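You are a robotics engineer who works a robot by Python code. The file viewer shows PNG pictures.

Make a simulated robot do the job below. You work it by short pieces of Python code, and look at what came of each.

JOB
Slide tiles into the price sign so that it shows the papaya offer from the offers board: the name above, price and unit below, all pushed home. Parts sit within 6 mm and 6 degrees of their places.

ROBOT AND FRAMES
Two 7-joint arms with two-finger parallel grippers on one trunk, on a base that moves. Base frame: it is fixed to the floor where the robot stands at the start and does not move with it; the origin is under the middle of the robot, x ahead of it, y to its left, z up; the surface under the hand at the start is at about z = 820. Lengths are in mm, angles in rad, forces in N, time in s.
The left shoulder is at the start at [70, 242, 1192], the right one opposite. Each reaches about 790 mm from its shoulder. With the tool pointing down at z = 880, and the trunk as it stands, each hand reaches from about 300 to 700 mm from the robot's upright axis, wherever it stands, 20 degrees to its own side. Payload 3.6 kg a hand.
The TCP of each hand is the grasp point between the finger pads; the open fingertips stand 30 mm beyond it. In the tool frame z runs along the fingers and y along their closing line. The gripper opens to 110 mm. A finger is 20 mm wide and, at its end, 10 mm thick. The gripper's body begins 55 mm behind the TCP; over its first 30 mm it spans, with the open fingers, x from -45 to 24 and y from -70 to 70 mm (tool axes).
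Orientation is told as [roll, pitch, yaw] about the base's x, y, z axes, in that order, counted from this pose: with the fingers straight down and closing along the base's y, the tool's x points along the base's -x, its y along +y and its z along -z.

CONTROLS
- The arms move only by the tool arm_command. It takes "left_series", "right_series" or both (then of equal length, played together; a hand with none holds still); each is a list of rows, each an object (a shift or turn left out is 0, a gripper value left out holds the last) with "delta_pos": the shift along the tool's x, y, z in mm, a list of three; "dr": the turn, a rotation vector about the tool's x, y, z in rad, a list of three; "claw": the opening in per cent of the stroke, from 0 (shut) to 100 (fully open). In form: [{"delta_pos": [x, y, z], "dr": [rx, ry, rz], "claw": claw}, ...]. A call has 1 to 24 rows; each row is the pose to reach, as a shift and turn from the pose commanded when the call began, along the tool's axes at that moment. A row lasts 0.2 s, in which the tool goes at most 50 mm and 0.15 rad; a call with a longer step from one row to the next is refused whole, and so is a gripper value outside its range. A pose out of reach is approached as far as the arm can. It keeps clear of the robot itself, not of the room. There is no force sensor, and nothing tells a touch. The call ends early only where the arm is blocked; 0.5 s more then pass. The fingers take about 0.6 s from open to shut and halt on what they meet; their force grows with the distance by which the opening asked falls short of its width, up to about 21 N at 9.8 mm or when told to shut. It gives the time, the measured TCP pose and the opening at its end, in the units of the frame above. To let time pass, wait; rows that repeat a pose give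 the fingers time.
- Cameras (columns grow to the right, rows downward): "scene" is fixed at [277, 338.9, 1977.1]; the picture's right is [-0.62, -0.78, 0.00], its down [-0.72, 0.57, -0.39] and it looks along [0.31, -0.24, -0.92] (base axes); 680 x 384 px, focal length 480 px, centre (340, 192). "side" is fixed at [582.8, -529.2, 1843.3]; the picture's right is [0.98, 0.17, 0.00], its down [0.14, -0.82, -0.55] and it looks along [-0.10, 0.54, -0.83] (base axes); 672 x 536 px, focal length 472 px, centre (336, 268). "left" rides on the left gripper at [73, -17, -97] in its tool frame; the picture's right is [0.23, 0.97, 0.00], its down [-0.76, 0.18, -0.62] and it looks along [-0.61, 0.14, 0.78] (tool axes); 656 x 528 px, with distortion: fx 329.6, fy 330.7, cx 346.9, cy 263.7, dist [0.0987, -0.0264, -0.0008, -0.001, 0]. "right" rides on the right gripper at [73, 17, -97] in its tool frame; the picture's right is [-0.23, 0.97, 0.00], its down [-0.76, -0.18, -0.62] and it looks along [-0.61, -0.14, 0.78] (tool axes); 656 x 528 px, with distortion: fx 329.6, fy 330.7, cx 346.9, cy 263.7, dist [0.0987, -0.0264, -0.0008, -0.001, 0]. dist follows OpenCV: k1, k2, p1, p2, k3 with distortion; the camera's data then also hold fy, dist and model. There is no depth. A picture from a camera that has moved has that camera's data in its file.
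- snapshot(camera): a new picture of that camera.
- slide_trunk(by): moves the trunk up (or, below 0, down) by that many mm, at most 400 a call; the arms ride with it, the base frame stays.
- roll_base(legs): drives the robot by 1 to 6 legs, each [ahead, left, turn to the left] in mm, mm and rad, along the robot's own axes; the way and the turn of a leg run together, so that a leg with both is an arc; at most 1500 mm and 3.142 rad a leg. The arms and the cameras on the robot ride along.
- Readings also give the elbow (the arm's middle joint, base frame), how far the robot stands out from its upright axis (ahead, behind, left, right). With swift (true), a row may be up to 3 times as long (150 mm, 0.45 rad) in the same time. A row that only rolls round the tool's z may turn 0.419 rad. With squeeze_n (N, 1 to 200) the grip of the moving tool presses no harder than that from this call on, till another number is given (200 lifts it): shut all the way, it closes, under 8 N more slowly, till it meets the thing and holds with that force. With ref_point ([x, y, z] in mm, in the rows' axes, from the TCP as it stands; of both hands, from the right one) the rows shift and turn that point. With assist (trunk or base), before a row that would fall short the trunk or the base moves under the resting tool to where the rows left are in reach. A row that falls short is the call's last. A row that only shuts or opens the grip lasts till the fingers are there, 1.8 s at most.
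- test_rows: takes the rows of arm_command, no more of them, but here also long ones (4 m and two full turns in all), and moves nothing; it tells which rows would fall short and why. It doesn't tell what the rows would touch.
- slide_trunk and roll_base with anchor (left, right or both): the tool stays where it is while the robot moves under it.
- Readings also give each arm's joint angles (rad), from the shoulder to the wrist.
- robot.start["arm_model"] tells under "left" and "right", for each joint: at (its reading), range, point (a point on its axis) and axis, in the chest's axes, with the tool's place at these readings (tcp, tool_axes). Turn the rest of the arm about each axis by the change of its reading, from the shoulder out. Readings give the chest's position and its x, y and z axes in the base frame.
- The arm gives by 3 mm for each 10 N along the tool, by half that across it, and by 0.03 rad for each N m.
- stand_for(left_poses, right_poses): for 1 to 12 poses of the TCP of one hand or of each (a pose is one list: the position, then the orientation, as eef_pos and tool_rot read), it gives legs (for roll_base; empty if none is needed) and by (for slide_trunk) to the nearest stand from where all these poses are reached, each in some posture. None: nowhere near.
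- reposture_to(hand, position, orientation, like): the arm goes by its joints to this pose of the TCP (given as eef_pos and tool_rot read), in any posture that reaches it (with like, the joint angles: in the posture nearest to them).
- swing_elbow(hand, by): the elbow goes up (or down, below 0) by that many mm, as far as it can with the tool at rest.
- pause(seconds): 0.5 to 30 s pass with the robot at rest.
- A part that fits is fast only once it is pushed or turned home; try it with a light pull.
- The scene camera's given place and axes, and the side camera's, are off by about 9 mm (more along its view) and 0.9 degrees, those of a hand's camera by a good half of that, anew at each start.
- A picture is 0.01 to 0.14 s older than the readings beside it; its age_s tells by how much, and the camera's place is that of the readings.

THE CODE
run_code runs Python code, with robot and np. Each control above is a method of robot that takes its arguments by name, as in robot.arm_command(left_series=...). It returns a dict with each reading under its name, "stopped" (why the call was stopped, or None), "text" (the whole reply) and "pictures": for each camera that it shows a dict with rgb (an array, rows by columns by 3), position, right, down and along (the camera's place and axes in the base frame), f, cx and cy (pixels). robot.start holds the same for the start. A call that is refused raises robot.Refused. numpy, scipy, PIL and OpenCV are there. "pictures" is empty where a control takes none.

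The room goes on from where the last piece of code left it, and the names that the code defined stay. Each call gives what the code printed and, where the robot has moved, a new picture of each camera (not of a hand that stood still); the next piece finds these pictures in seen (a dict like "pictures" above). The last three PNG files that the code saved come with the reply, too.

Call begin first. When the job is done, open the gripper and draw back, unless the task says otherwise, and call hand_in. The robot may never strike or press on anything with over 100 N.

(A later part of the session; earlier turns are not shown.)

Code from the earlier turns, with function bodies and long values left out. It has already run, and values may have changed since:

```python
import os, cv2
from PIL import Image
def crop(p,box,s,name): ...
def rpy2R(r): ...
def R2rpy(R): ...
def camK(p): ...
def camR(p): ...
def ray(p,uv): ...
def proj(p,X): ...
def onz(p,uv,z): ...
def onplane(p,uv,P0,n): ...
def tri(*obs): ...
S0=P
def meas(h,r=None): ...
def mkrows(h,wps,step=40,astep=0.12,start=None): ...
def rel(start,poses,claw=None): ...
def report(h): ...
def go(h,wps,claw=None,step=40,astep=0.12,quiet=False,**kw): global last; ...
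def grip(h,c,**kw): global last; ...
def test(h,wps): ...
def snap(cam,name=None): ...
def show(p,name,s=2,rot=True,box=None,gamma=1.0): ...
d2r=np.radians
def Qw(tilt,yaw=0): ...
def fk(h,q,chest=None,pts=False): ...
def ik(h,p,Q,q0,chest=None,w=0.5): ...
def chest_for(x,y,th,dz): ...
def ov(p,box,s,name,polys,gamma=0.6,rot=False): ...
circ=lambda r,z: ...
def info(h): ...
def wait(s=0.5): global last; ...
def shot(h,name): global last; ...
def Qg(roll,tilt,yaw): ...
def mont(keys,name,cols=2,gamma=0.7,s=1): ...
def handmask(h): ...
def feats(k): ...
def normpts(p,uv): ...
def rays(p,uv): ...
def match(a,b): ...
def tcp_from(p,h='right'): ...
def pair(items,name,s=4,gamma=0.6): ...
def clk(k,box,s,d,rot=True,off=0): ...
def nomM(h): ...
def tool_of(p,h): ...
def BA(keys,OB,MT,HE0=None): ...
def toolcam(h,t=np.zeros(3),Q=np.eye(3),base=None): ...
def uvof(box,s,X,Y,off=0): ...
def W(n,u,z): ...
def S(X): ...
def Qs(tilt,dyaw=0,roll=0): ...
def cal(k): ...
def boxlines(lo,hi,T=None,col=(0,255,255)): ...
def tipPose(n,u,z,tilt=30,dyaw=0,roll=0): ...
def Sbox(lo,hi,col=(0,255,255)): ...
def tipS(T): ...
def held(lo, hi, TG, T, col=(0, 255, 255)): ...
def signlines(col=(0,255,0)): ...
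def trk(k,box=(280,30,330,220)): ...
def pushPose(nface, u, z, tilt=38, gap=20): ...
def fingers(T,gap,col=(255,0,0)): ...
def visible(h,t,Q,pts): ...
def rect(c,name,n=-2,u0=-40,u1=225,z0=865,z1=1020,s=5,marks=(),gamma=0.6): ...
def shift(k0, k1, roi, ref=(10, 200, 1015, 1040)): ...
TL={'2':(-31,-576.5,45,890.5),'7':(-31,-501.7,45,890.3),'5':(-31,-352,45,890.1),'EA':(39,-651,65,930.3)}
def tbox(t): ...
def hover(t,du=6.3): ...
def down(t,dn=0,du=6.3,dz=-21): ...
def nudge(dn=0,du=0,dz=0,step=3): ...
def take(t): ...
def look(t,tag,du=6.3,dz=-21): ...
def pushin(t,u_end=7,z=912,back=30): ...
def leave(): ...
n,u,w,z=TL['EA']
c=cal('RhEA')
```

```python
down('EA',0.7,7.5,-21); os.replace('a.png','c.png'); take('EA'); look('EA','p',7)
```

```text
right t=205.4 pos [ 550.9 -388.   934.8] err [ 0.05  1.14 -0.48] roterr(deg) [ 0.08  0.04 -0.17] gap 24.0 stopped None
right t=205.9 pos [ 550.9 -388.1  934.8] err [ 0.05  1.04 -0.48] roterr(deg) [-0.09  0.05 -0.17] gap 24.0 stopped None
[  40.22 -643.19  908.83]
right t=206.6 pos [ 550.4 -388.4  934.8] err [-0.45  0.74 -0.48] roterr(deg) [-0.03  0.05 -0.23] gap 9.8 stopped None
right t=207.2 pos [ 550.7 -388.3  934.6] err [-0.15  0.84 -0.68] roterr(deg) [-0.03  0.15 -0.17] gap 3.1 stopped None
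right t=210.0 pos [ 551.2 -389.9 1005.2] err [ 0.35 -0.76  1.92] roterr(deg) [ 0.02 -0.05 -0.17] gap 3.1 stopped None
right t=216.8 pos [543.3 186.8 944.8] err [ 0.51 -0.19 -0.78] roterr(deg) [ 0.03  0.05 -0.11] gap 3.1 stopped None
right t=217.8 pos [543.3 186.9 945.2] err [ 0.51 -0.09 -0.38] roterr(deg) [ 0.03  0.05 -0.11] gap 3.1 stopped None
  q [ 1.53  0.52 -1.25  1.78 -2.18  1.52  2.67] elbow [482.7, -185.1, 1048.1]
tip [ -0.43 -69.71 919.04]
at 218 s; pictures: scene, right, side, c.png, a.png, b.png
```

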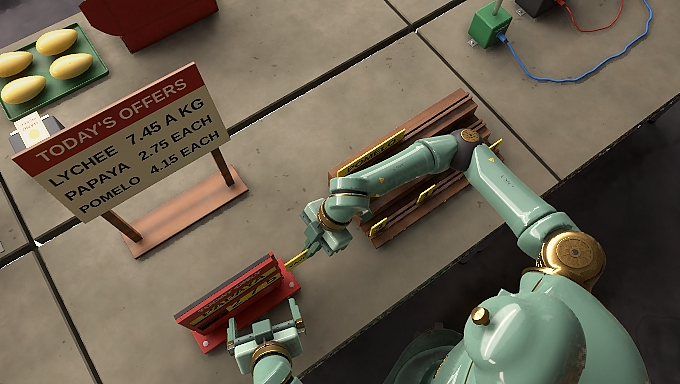

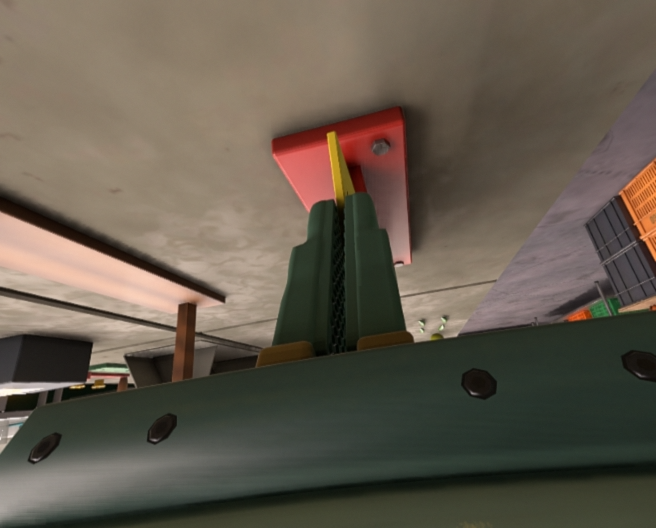

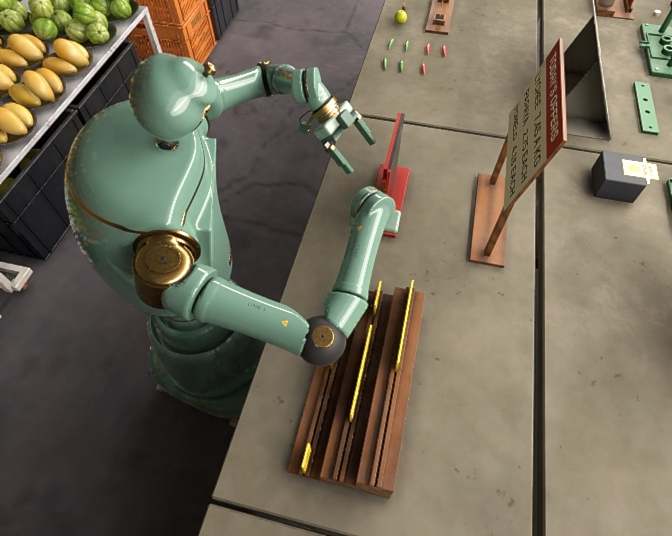

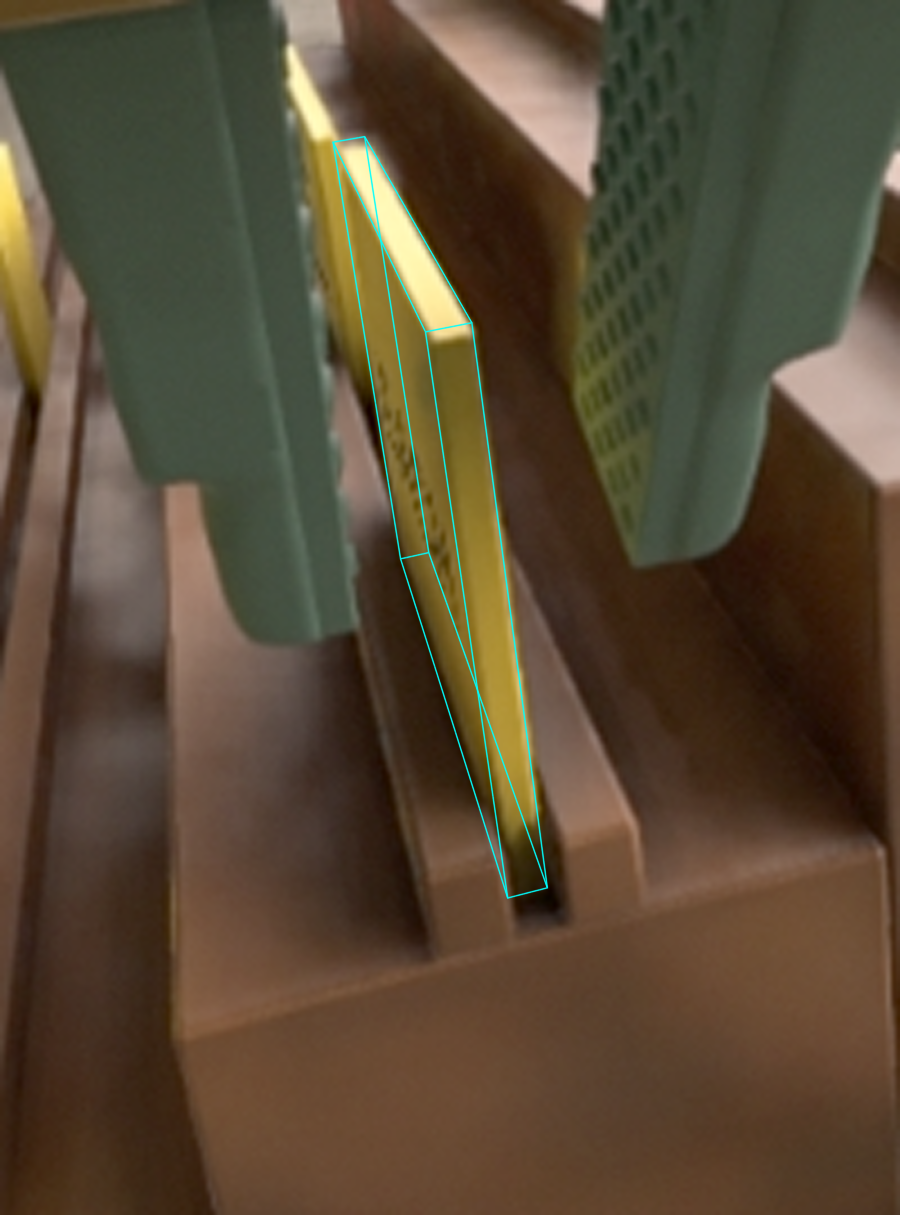

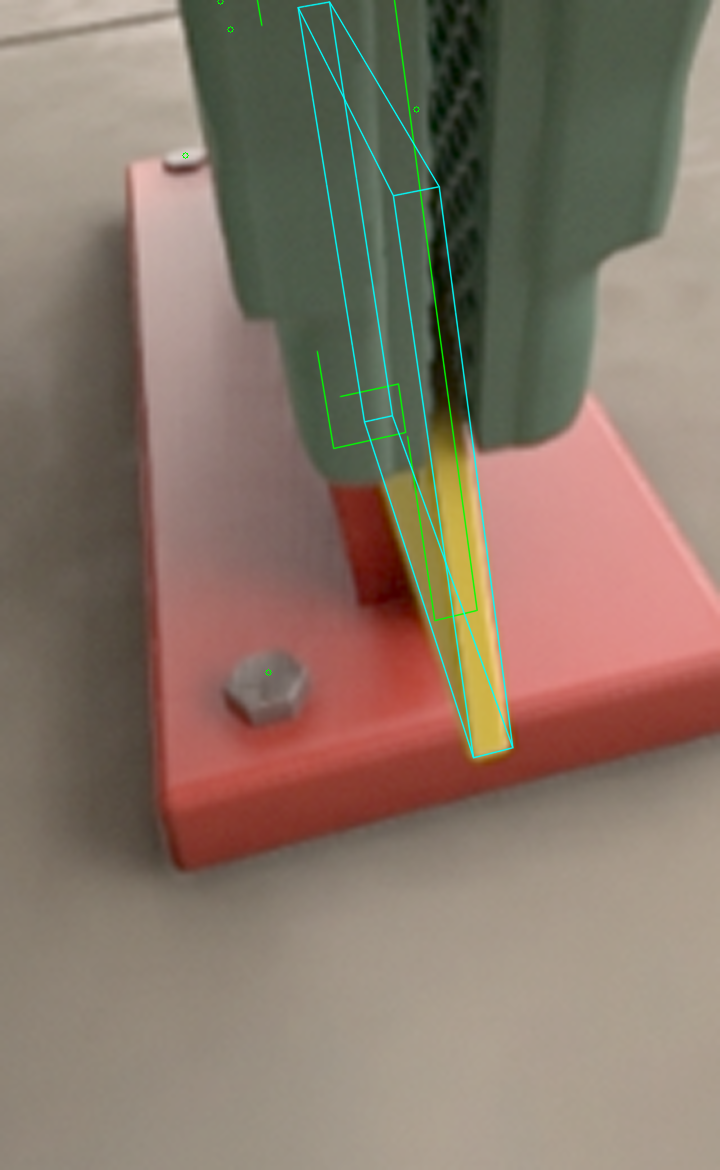

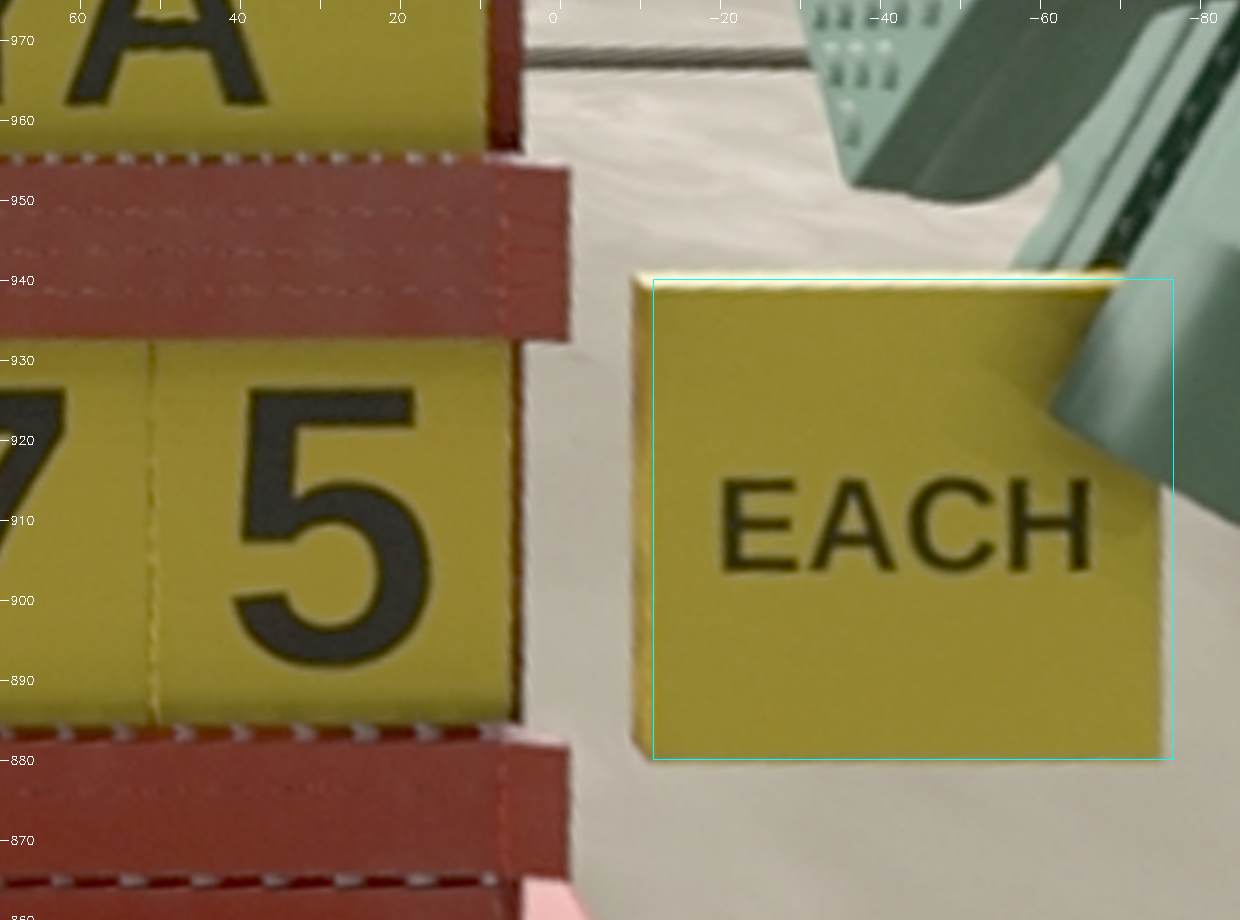

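```python
nudge(0,2,0.5); nudge(0,42,0,step=3); wait(); report('right')
shot('left','Le1'); shot('right','Re1'); rect(cal('Le1'),'b.png',u0=-50)
```

```text
right t=222.7 pos [546.  229.7 946.1] err [ 0.77 -1.22  0.02] roterr(deg) [ 0.03  0.05 -0.11] gap 3.1 stopped None
at 223 s; pictures: scene, right, side, b.png
```

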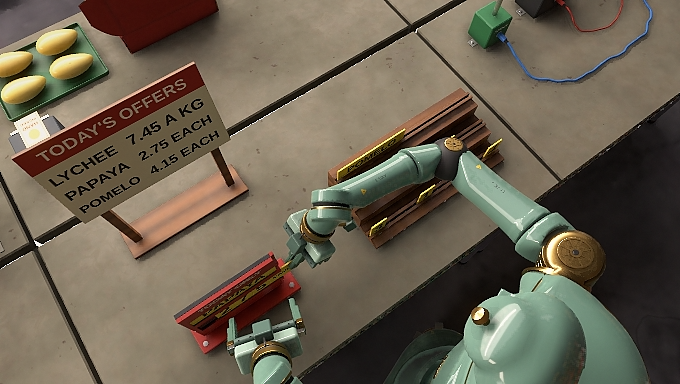

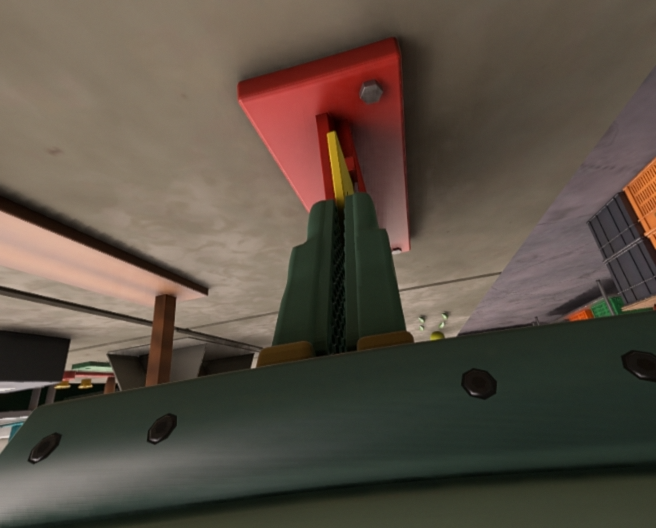

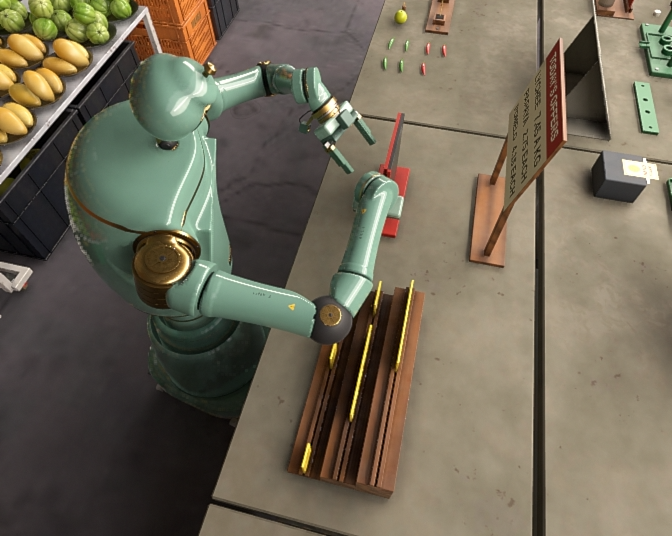

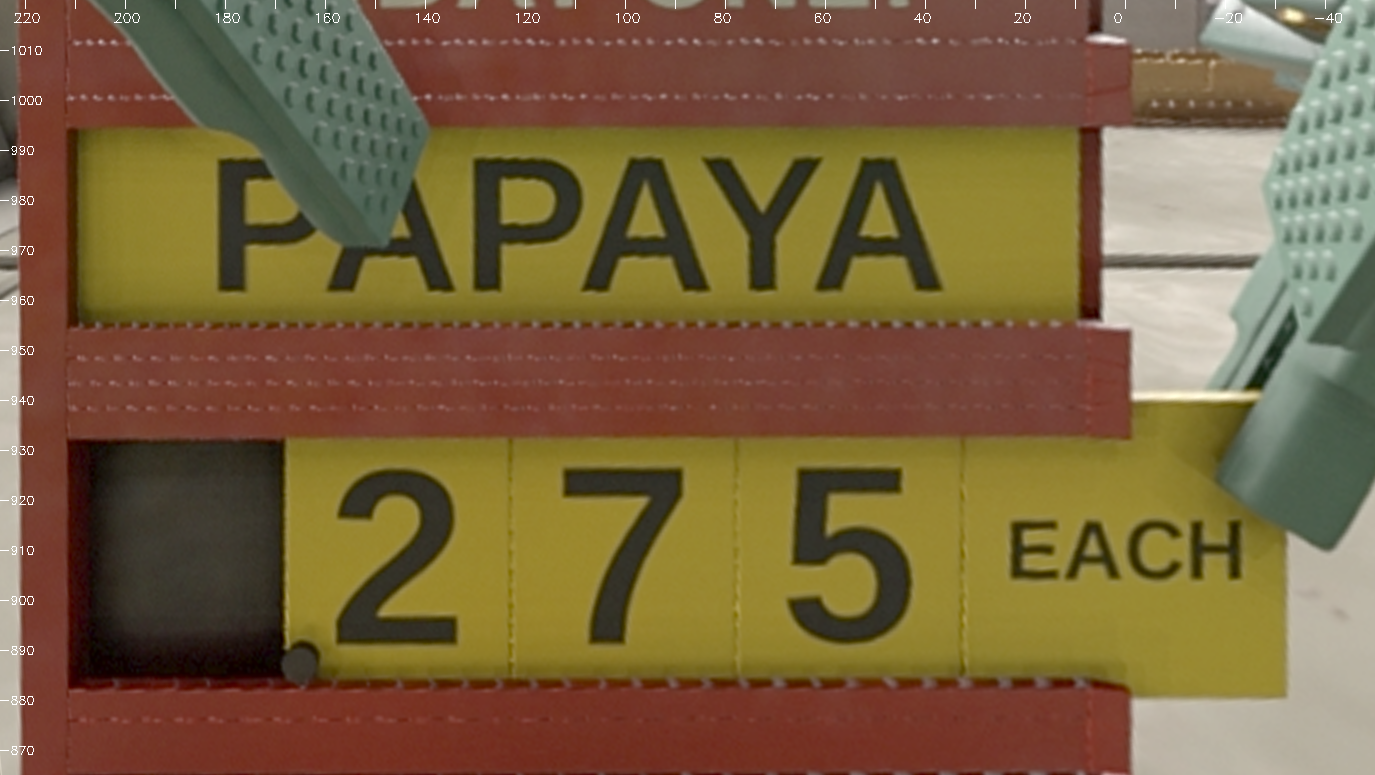

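```python
nudge(0,13,0,step=3); wait(); report('right')
grip('right',7); grip('right',18.2); wait(); pushin('EA',u_end=5,back=34)
```

```text
right t=224.5 pos [545.  242.6 946.2] err [-0.95 -1.3   0.12] roterr(deg) [ 0.03  0.1  -0.14] gap 3.1 stopped None
right t=225.2 pos [544.7 242.9 946. ] err [-1.25 -1.   -0.08] roterr(deg) [-0.09  0.05 -0.17] gap 7.9 stopped None
right t=225.8 pos [545.3 243.1 946.5] err [-0.65 -0.8   0.42] roterr(deg) [-0.09  0.05 -0.17] gap 20.1 stopped None
right t=233.7 pos [558.7 248.2 930.9] err [ 0.68 -0.39  1.42] roterr(deg) [-0.02 -0.09  0.02] gap 20.1 stopped None
  q [ 1.44  0.38 -1.2   1.61 -2.21  1.35  2.65] elbow [481.5, -143.7, 1020.2]
tip [ 12.31  -3.28 905.87]
at 234 s; pictures: scene, right, side, b.png
```

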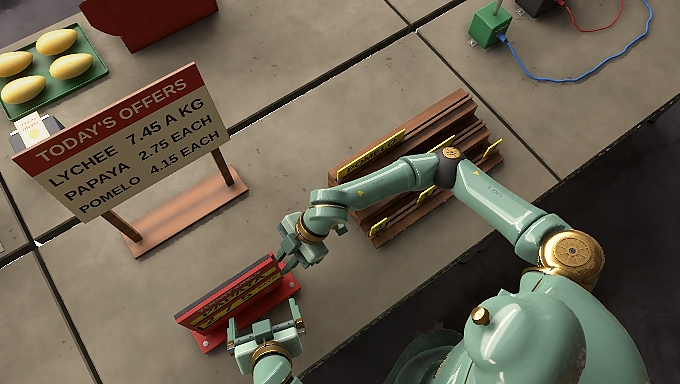

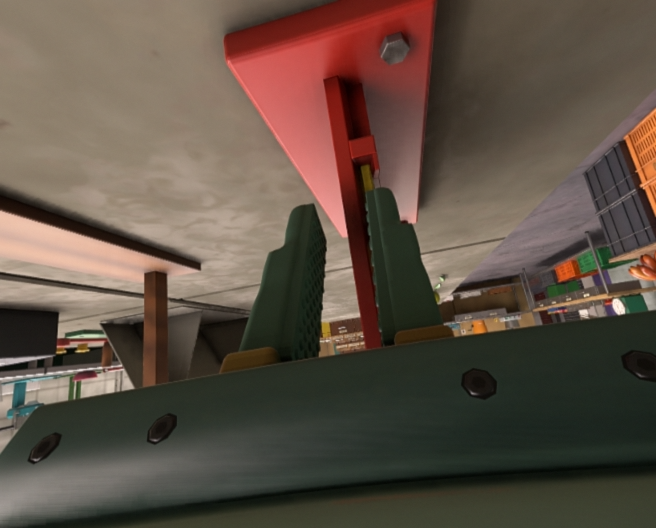

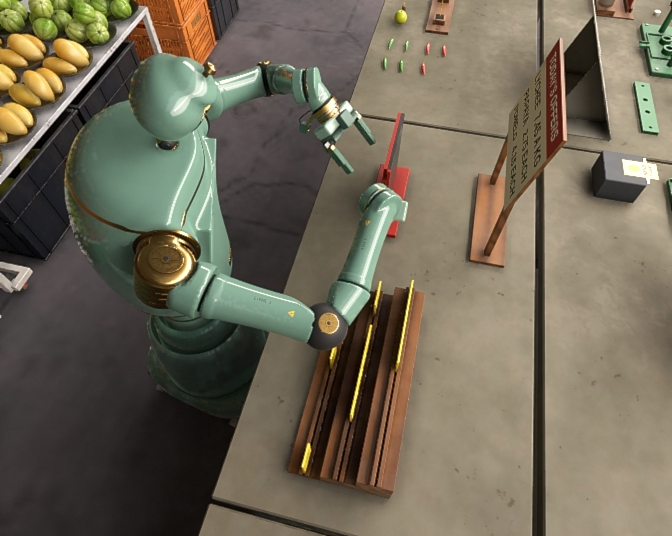

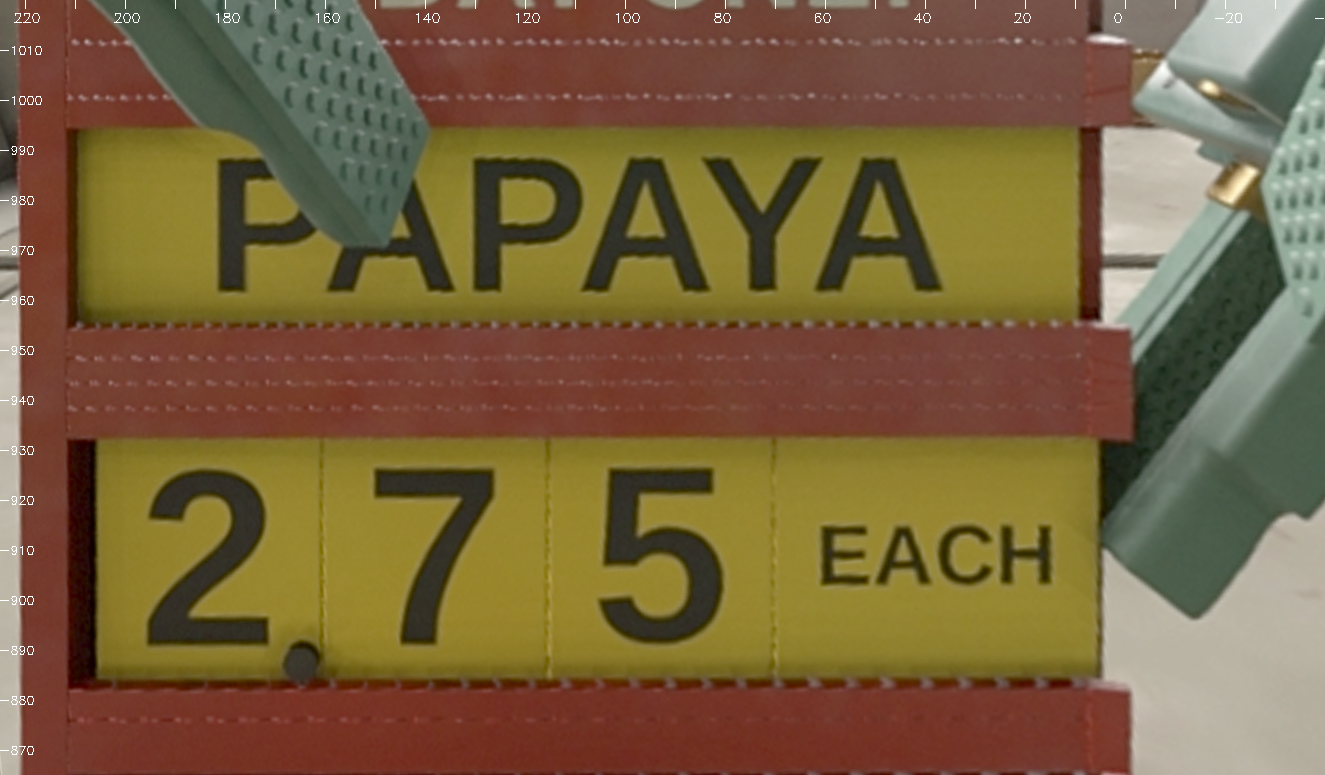

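```python
for i,u in enumerate((8,9.7,11.2)):
    go('right',[pushPose(1.1,u,912)],step=1.5,quiet=True); wait(); report('right'); shot('left','Lb%d'%i)
    print(u,'row moved',shift('LqEA','Lb%d'%i,(70,155,895,928),(45,140,1016,1036)))
rect(cal('Lb2'),'b.png')
```

```text
right t=235.0 pos [557.9 251.  929.4] err [ 0.21 -0.61 -0.08] roterr(deg) [-0.02 -0.09  0.02] gap 20.1 stopped None
8 row moved 2.375
right t=236.1 pos [558.2 253.3 931. ] err [ 0.42 -0.01  1.52] roterr(deg) [-0.02 -0.09  0.02] gap 20.1 stopped None
9.7 row moved 4.0
right t=237.1 pos [559.  252.7 928.7] err [ 1.13 -2.11 -0.78] roterr(deg) [-0.07 -0.09  0.07] gap 20.1 stopped None
11.2 row moved 4.125
at 237 s; pictures: scene, right, side, b.png
```

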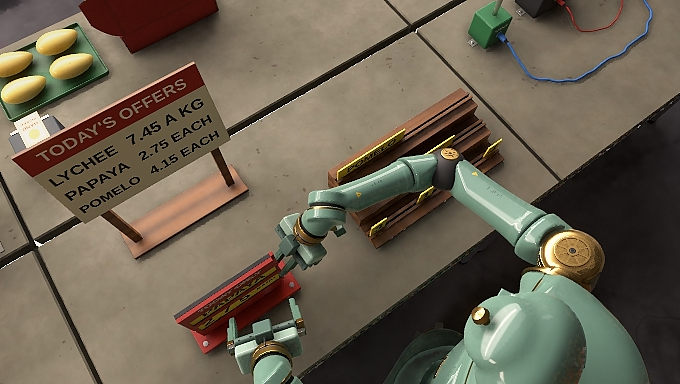

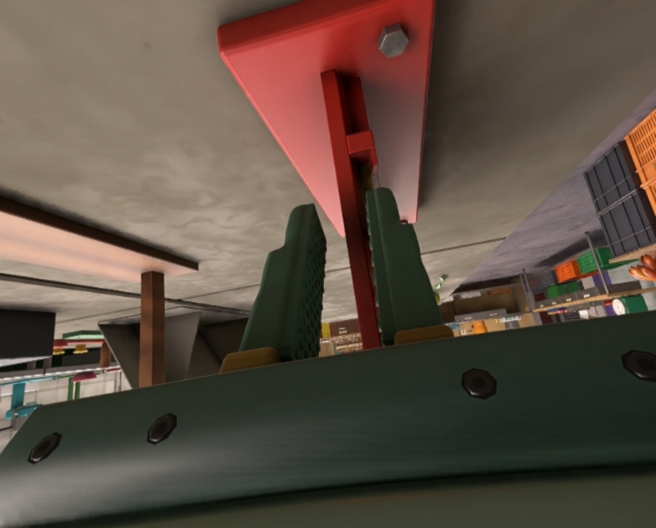

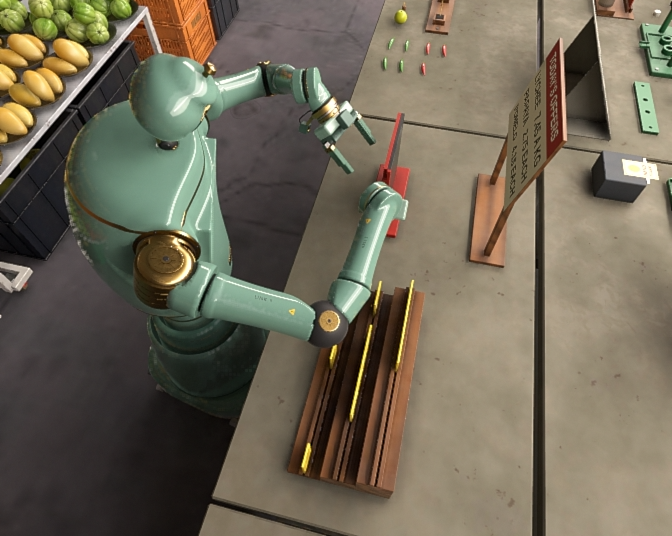

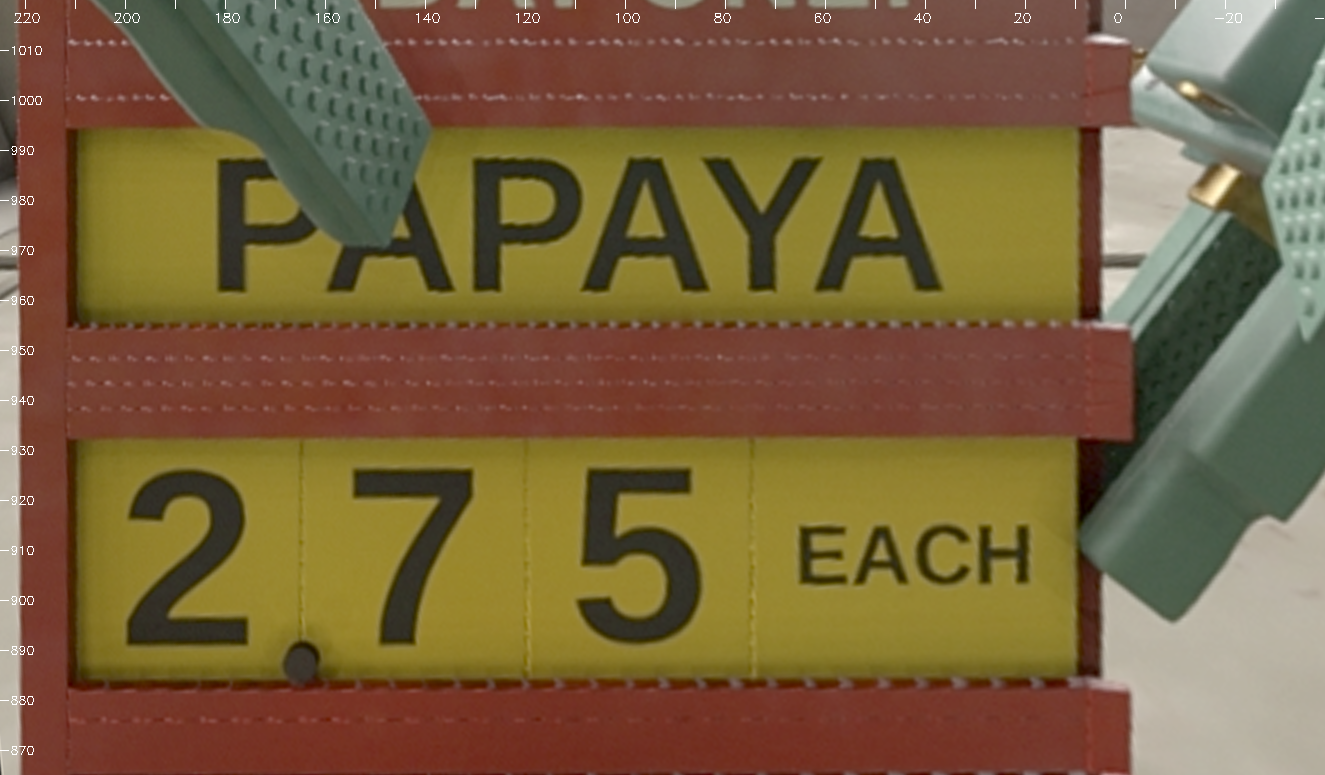

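```python
leave()
go('right',[tipPose(0,-70,1000),tipPose(-20,-130,1110)],quiet=True); grip('right',100); wait(2.0)
shot('left','Lf'); print('lower drift',shift('Lb2','Lf',(70,155,895,928),(45,140,1016,1036)),'upper drift',shift('La2','Lf',(30,125,960,992),(45,140,1016,1036)))
rect(cal('Lf'),'b.png')
w=[([405,410,1075],rpy2R([0,-d2r(42),d2r(-22)]))]
r=test('left',w)
if 'every row' in r['text']: go('left',w,step=20)
wait(); p=shot('left','Lg'); show(p,'a.png',gamma=0.6)
a=snap('scene')
pair_=np.hstack([cv2.resize(np.asarray(q['rgb'])[70:260,315:515],None,fx=3.3,fy=3.3,interpolation=cv2.INTER_CUBIC) for q in (S0['scene'],a)]);Image.fromarray(pair_).save('c.png')
```

```text
right t=241.3 pos [ 519.7  126.6 1135.9] err [ 0.07 -0.27 -0.08] roterr(deg) [ 0.08 -0.    0.14] gap 109.8 stopped None
lower drift -0.25 upper drift -0.125
every row is in reach
left t=244.8 pos [ 404.8  411.  1075. ] err [-0.2  1.   0. ] roterr(deg) [ 0.19 -0.32 -0.02] gap 110.1 stopped None
at 245 s; pictures: scene, right, left, side, b.png, a.png, c.png
```

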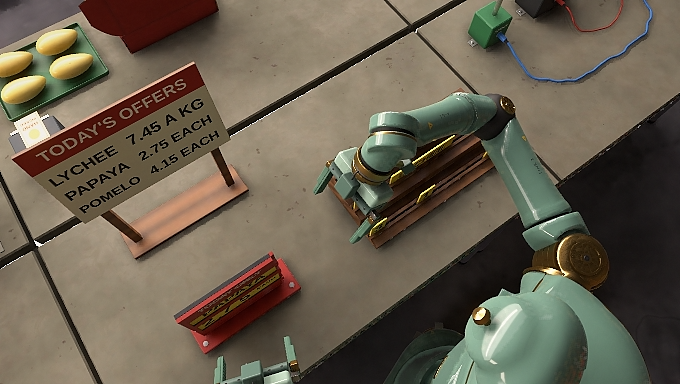

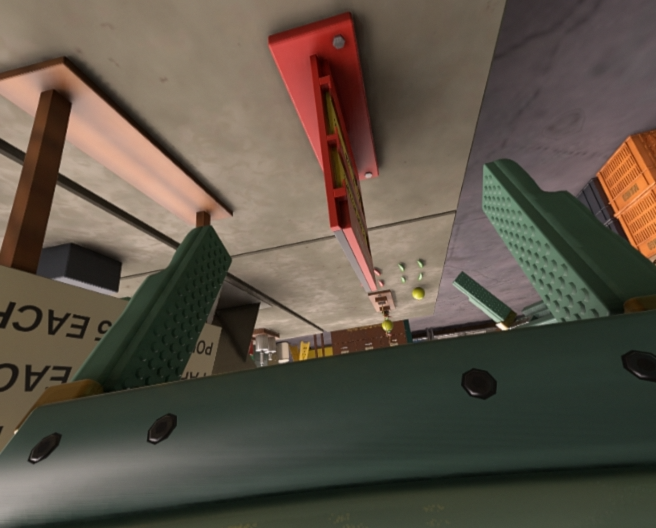

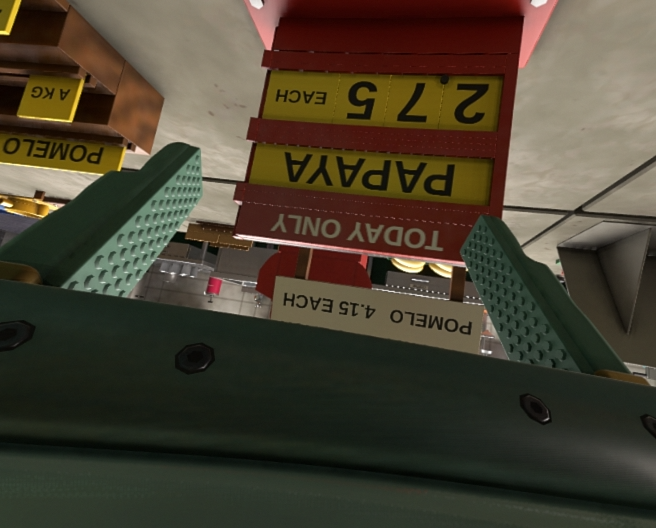

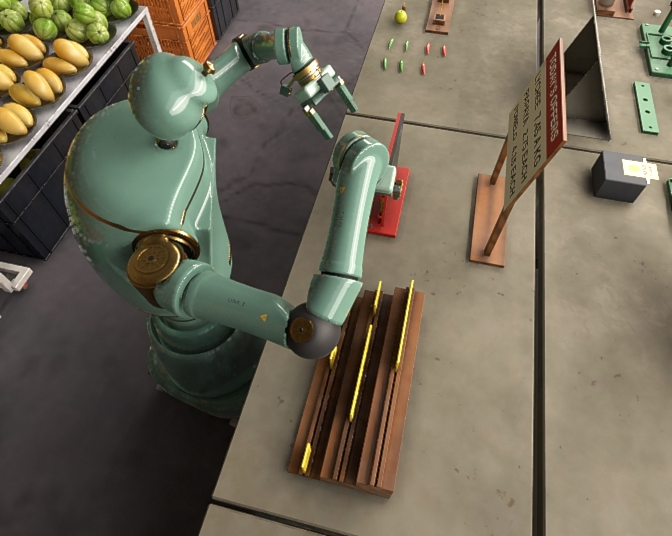

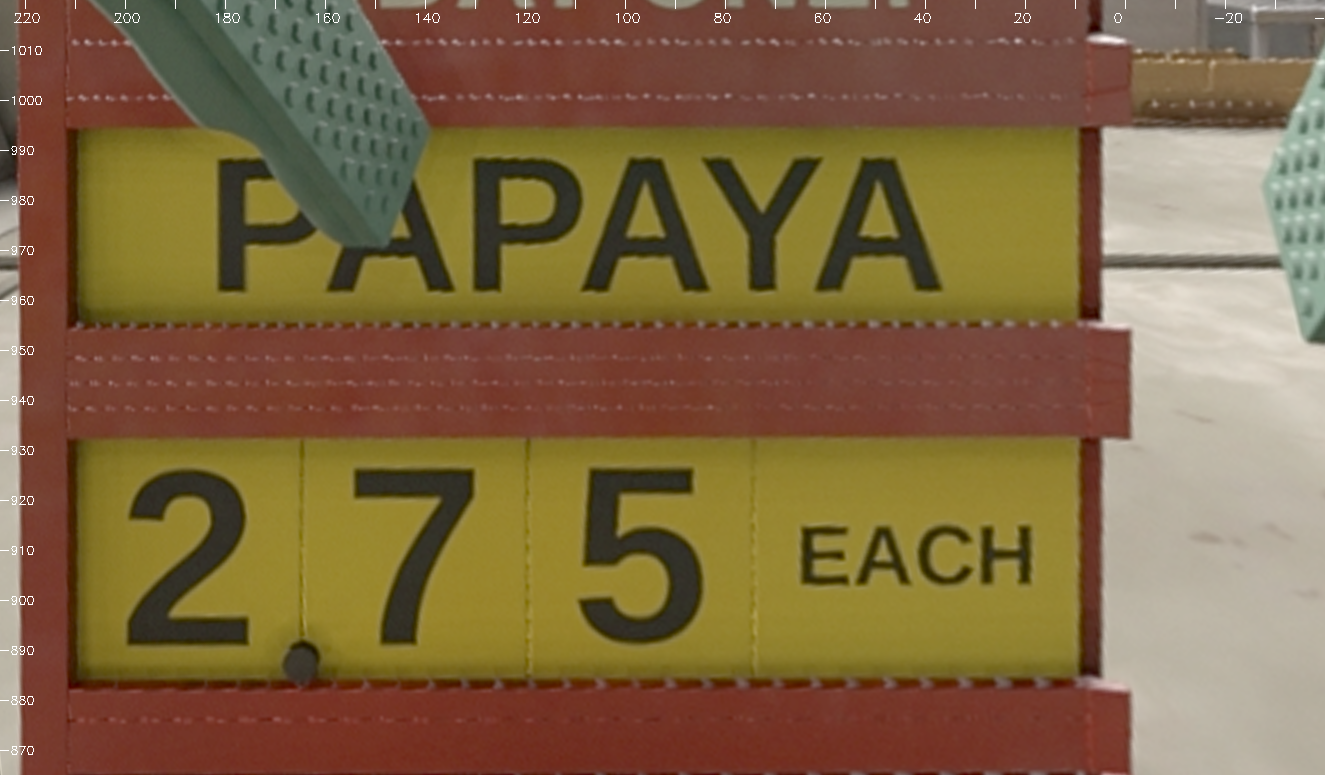

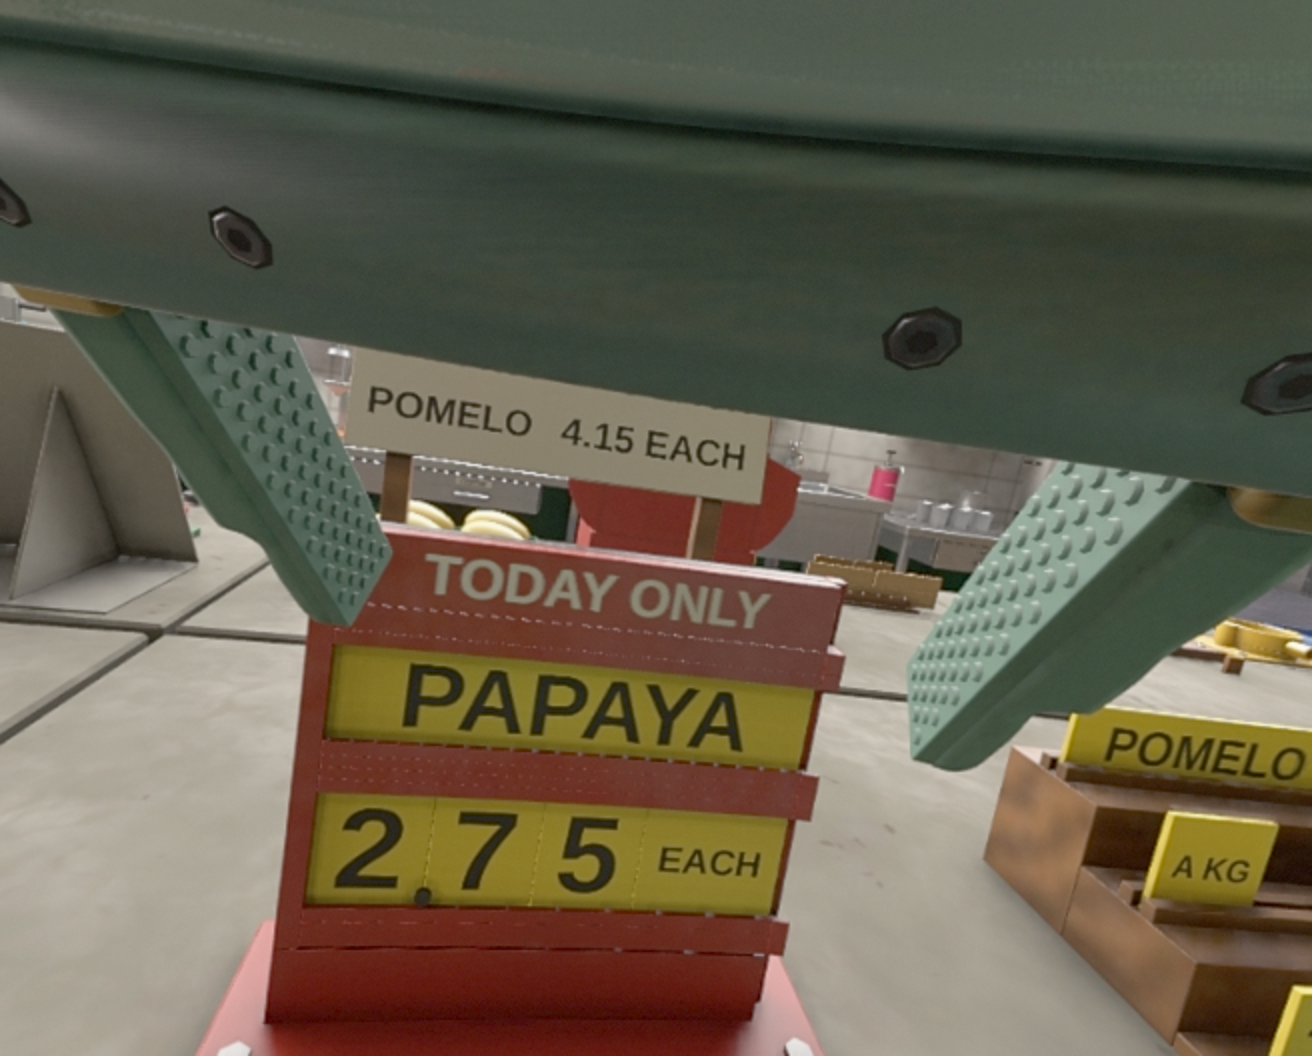

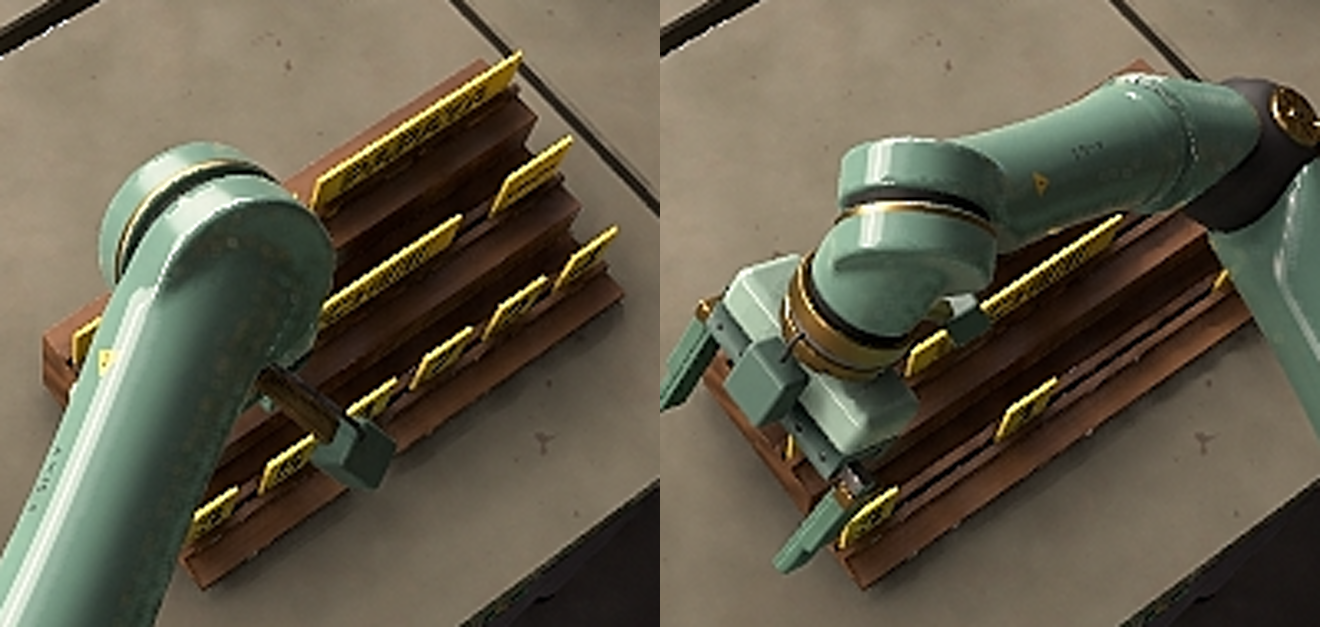

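Request:
hand_in()

```text
Handed in.
```

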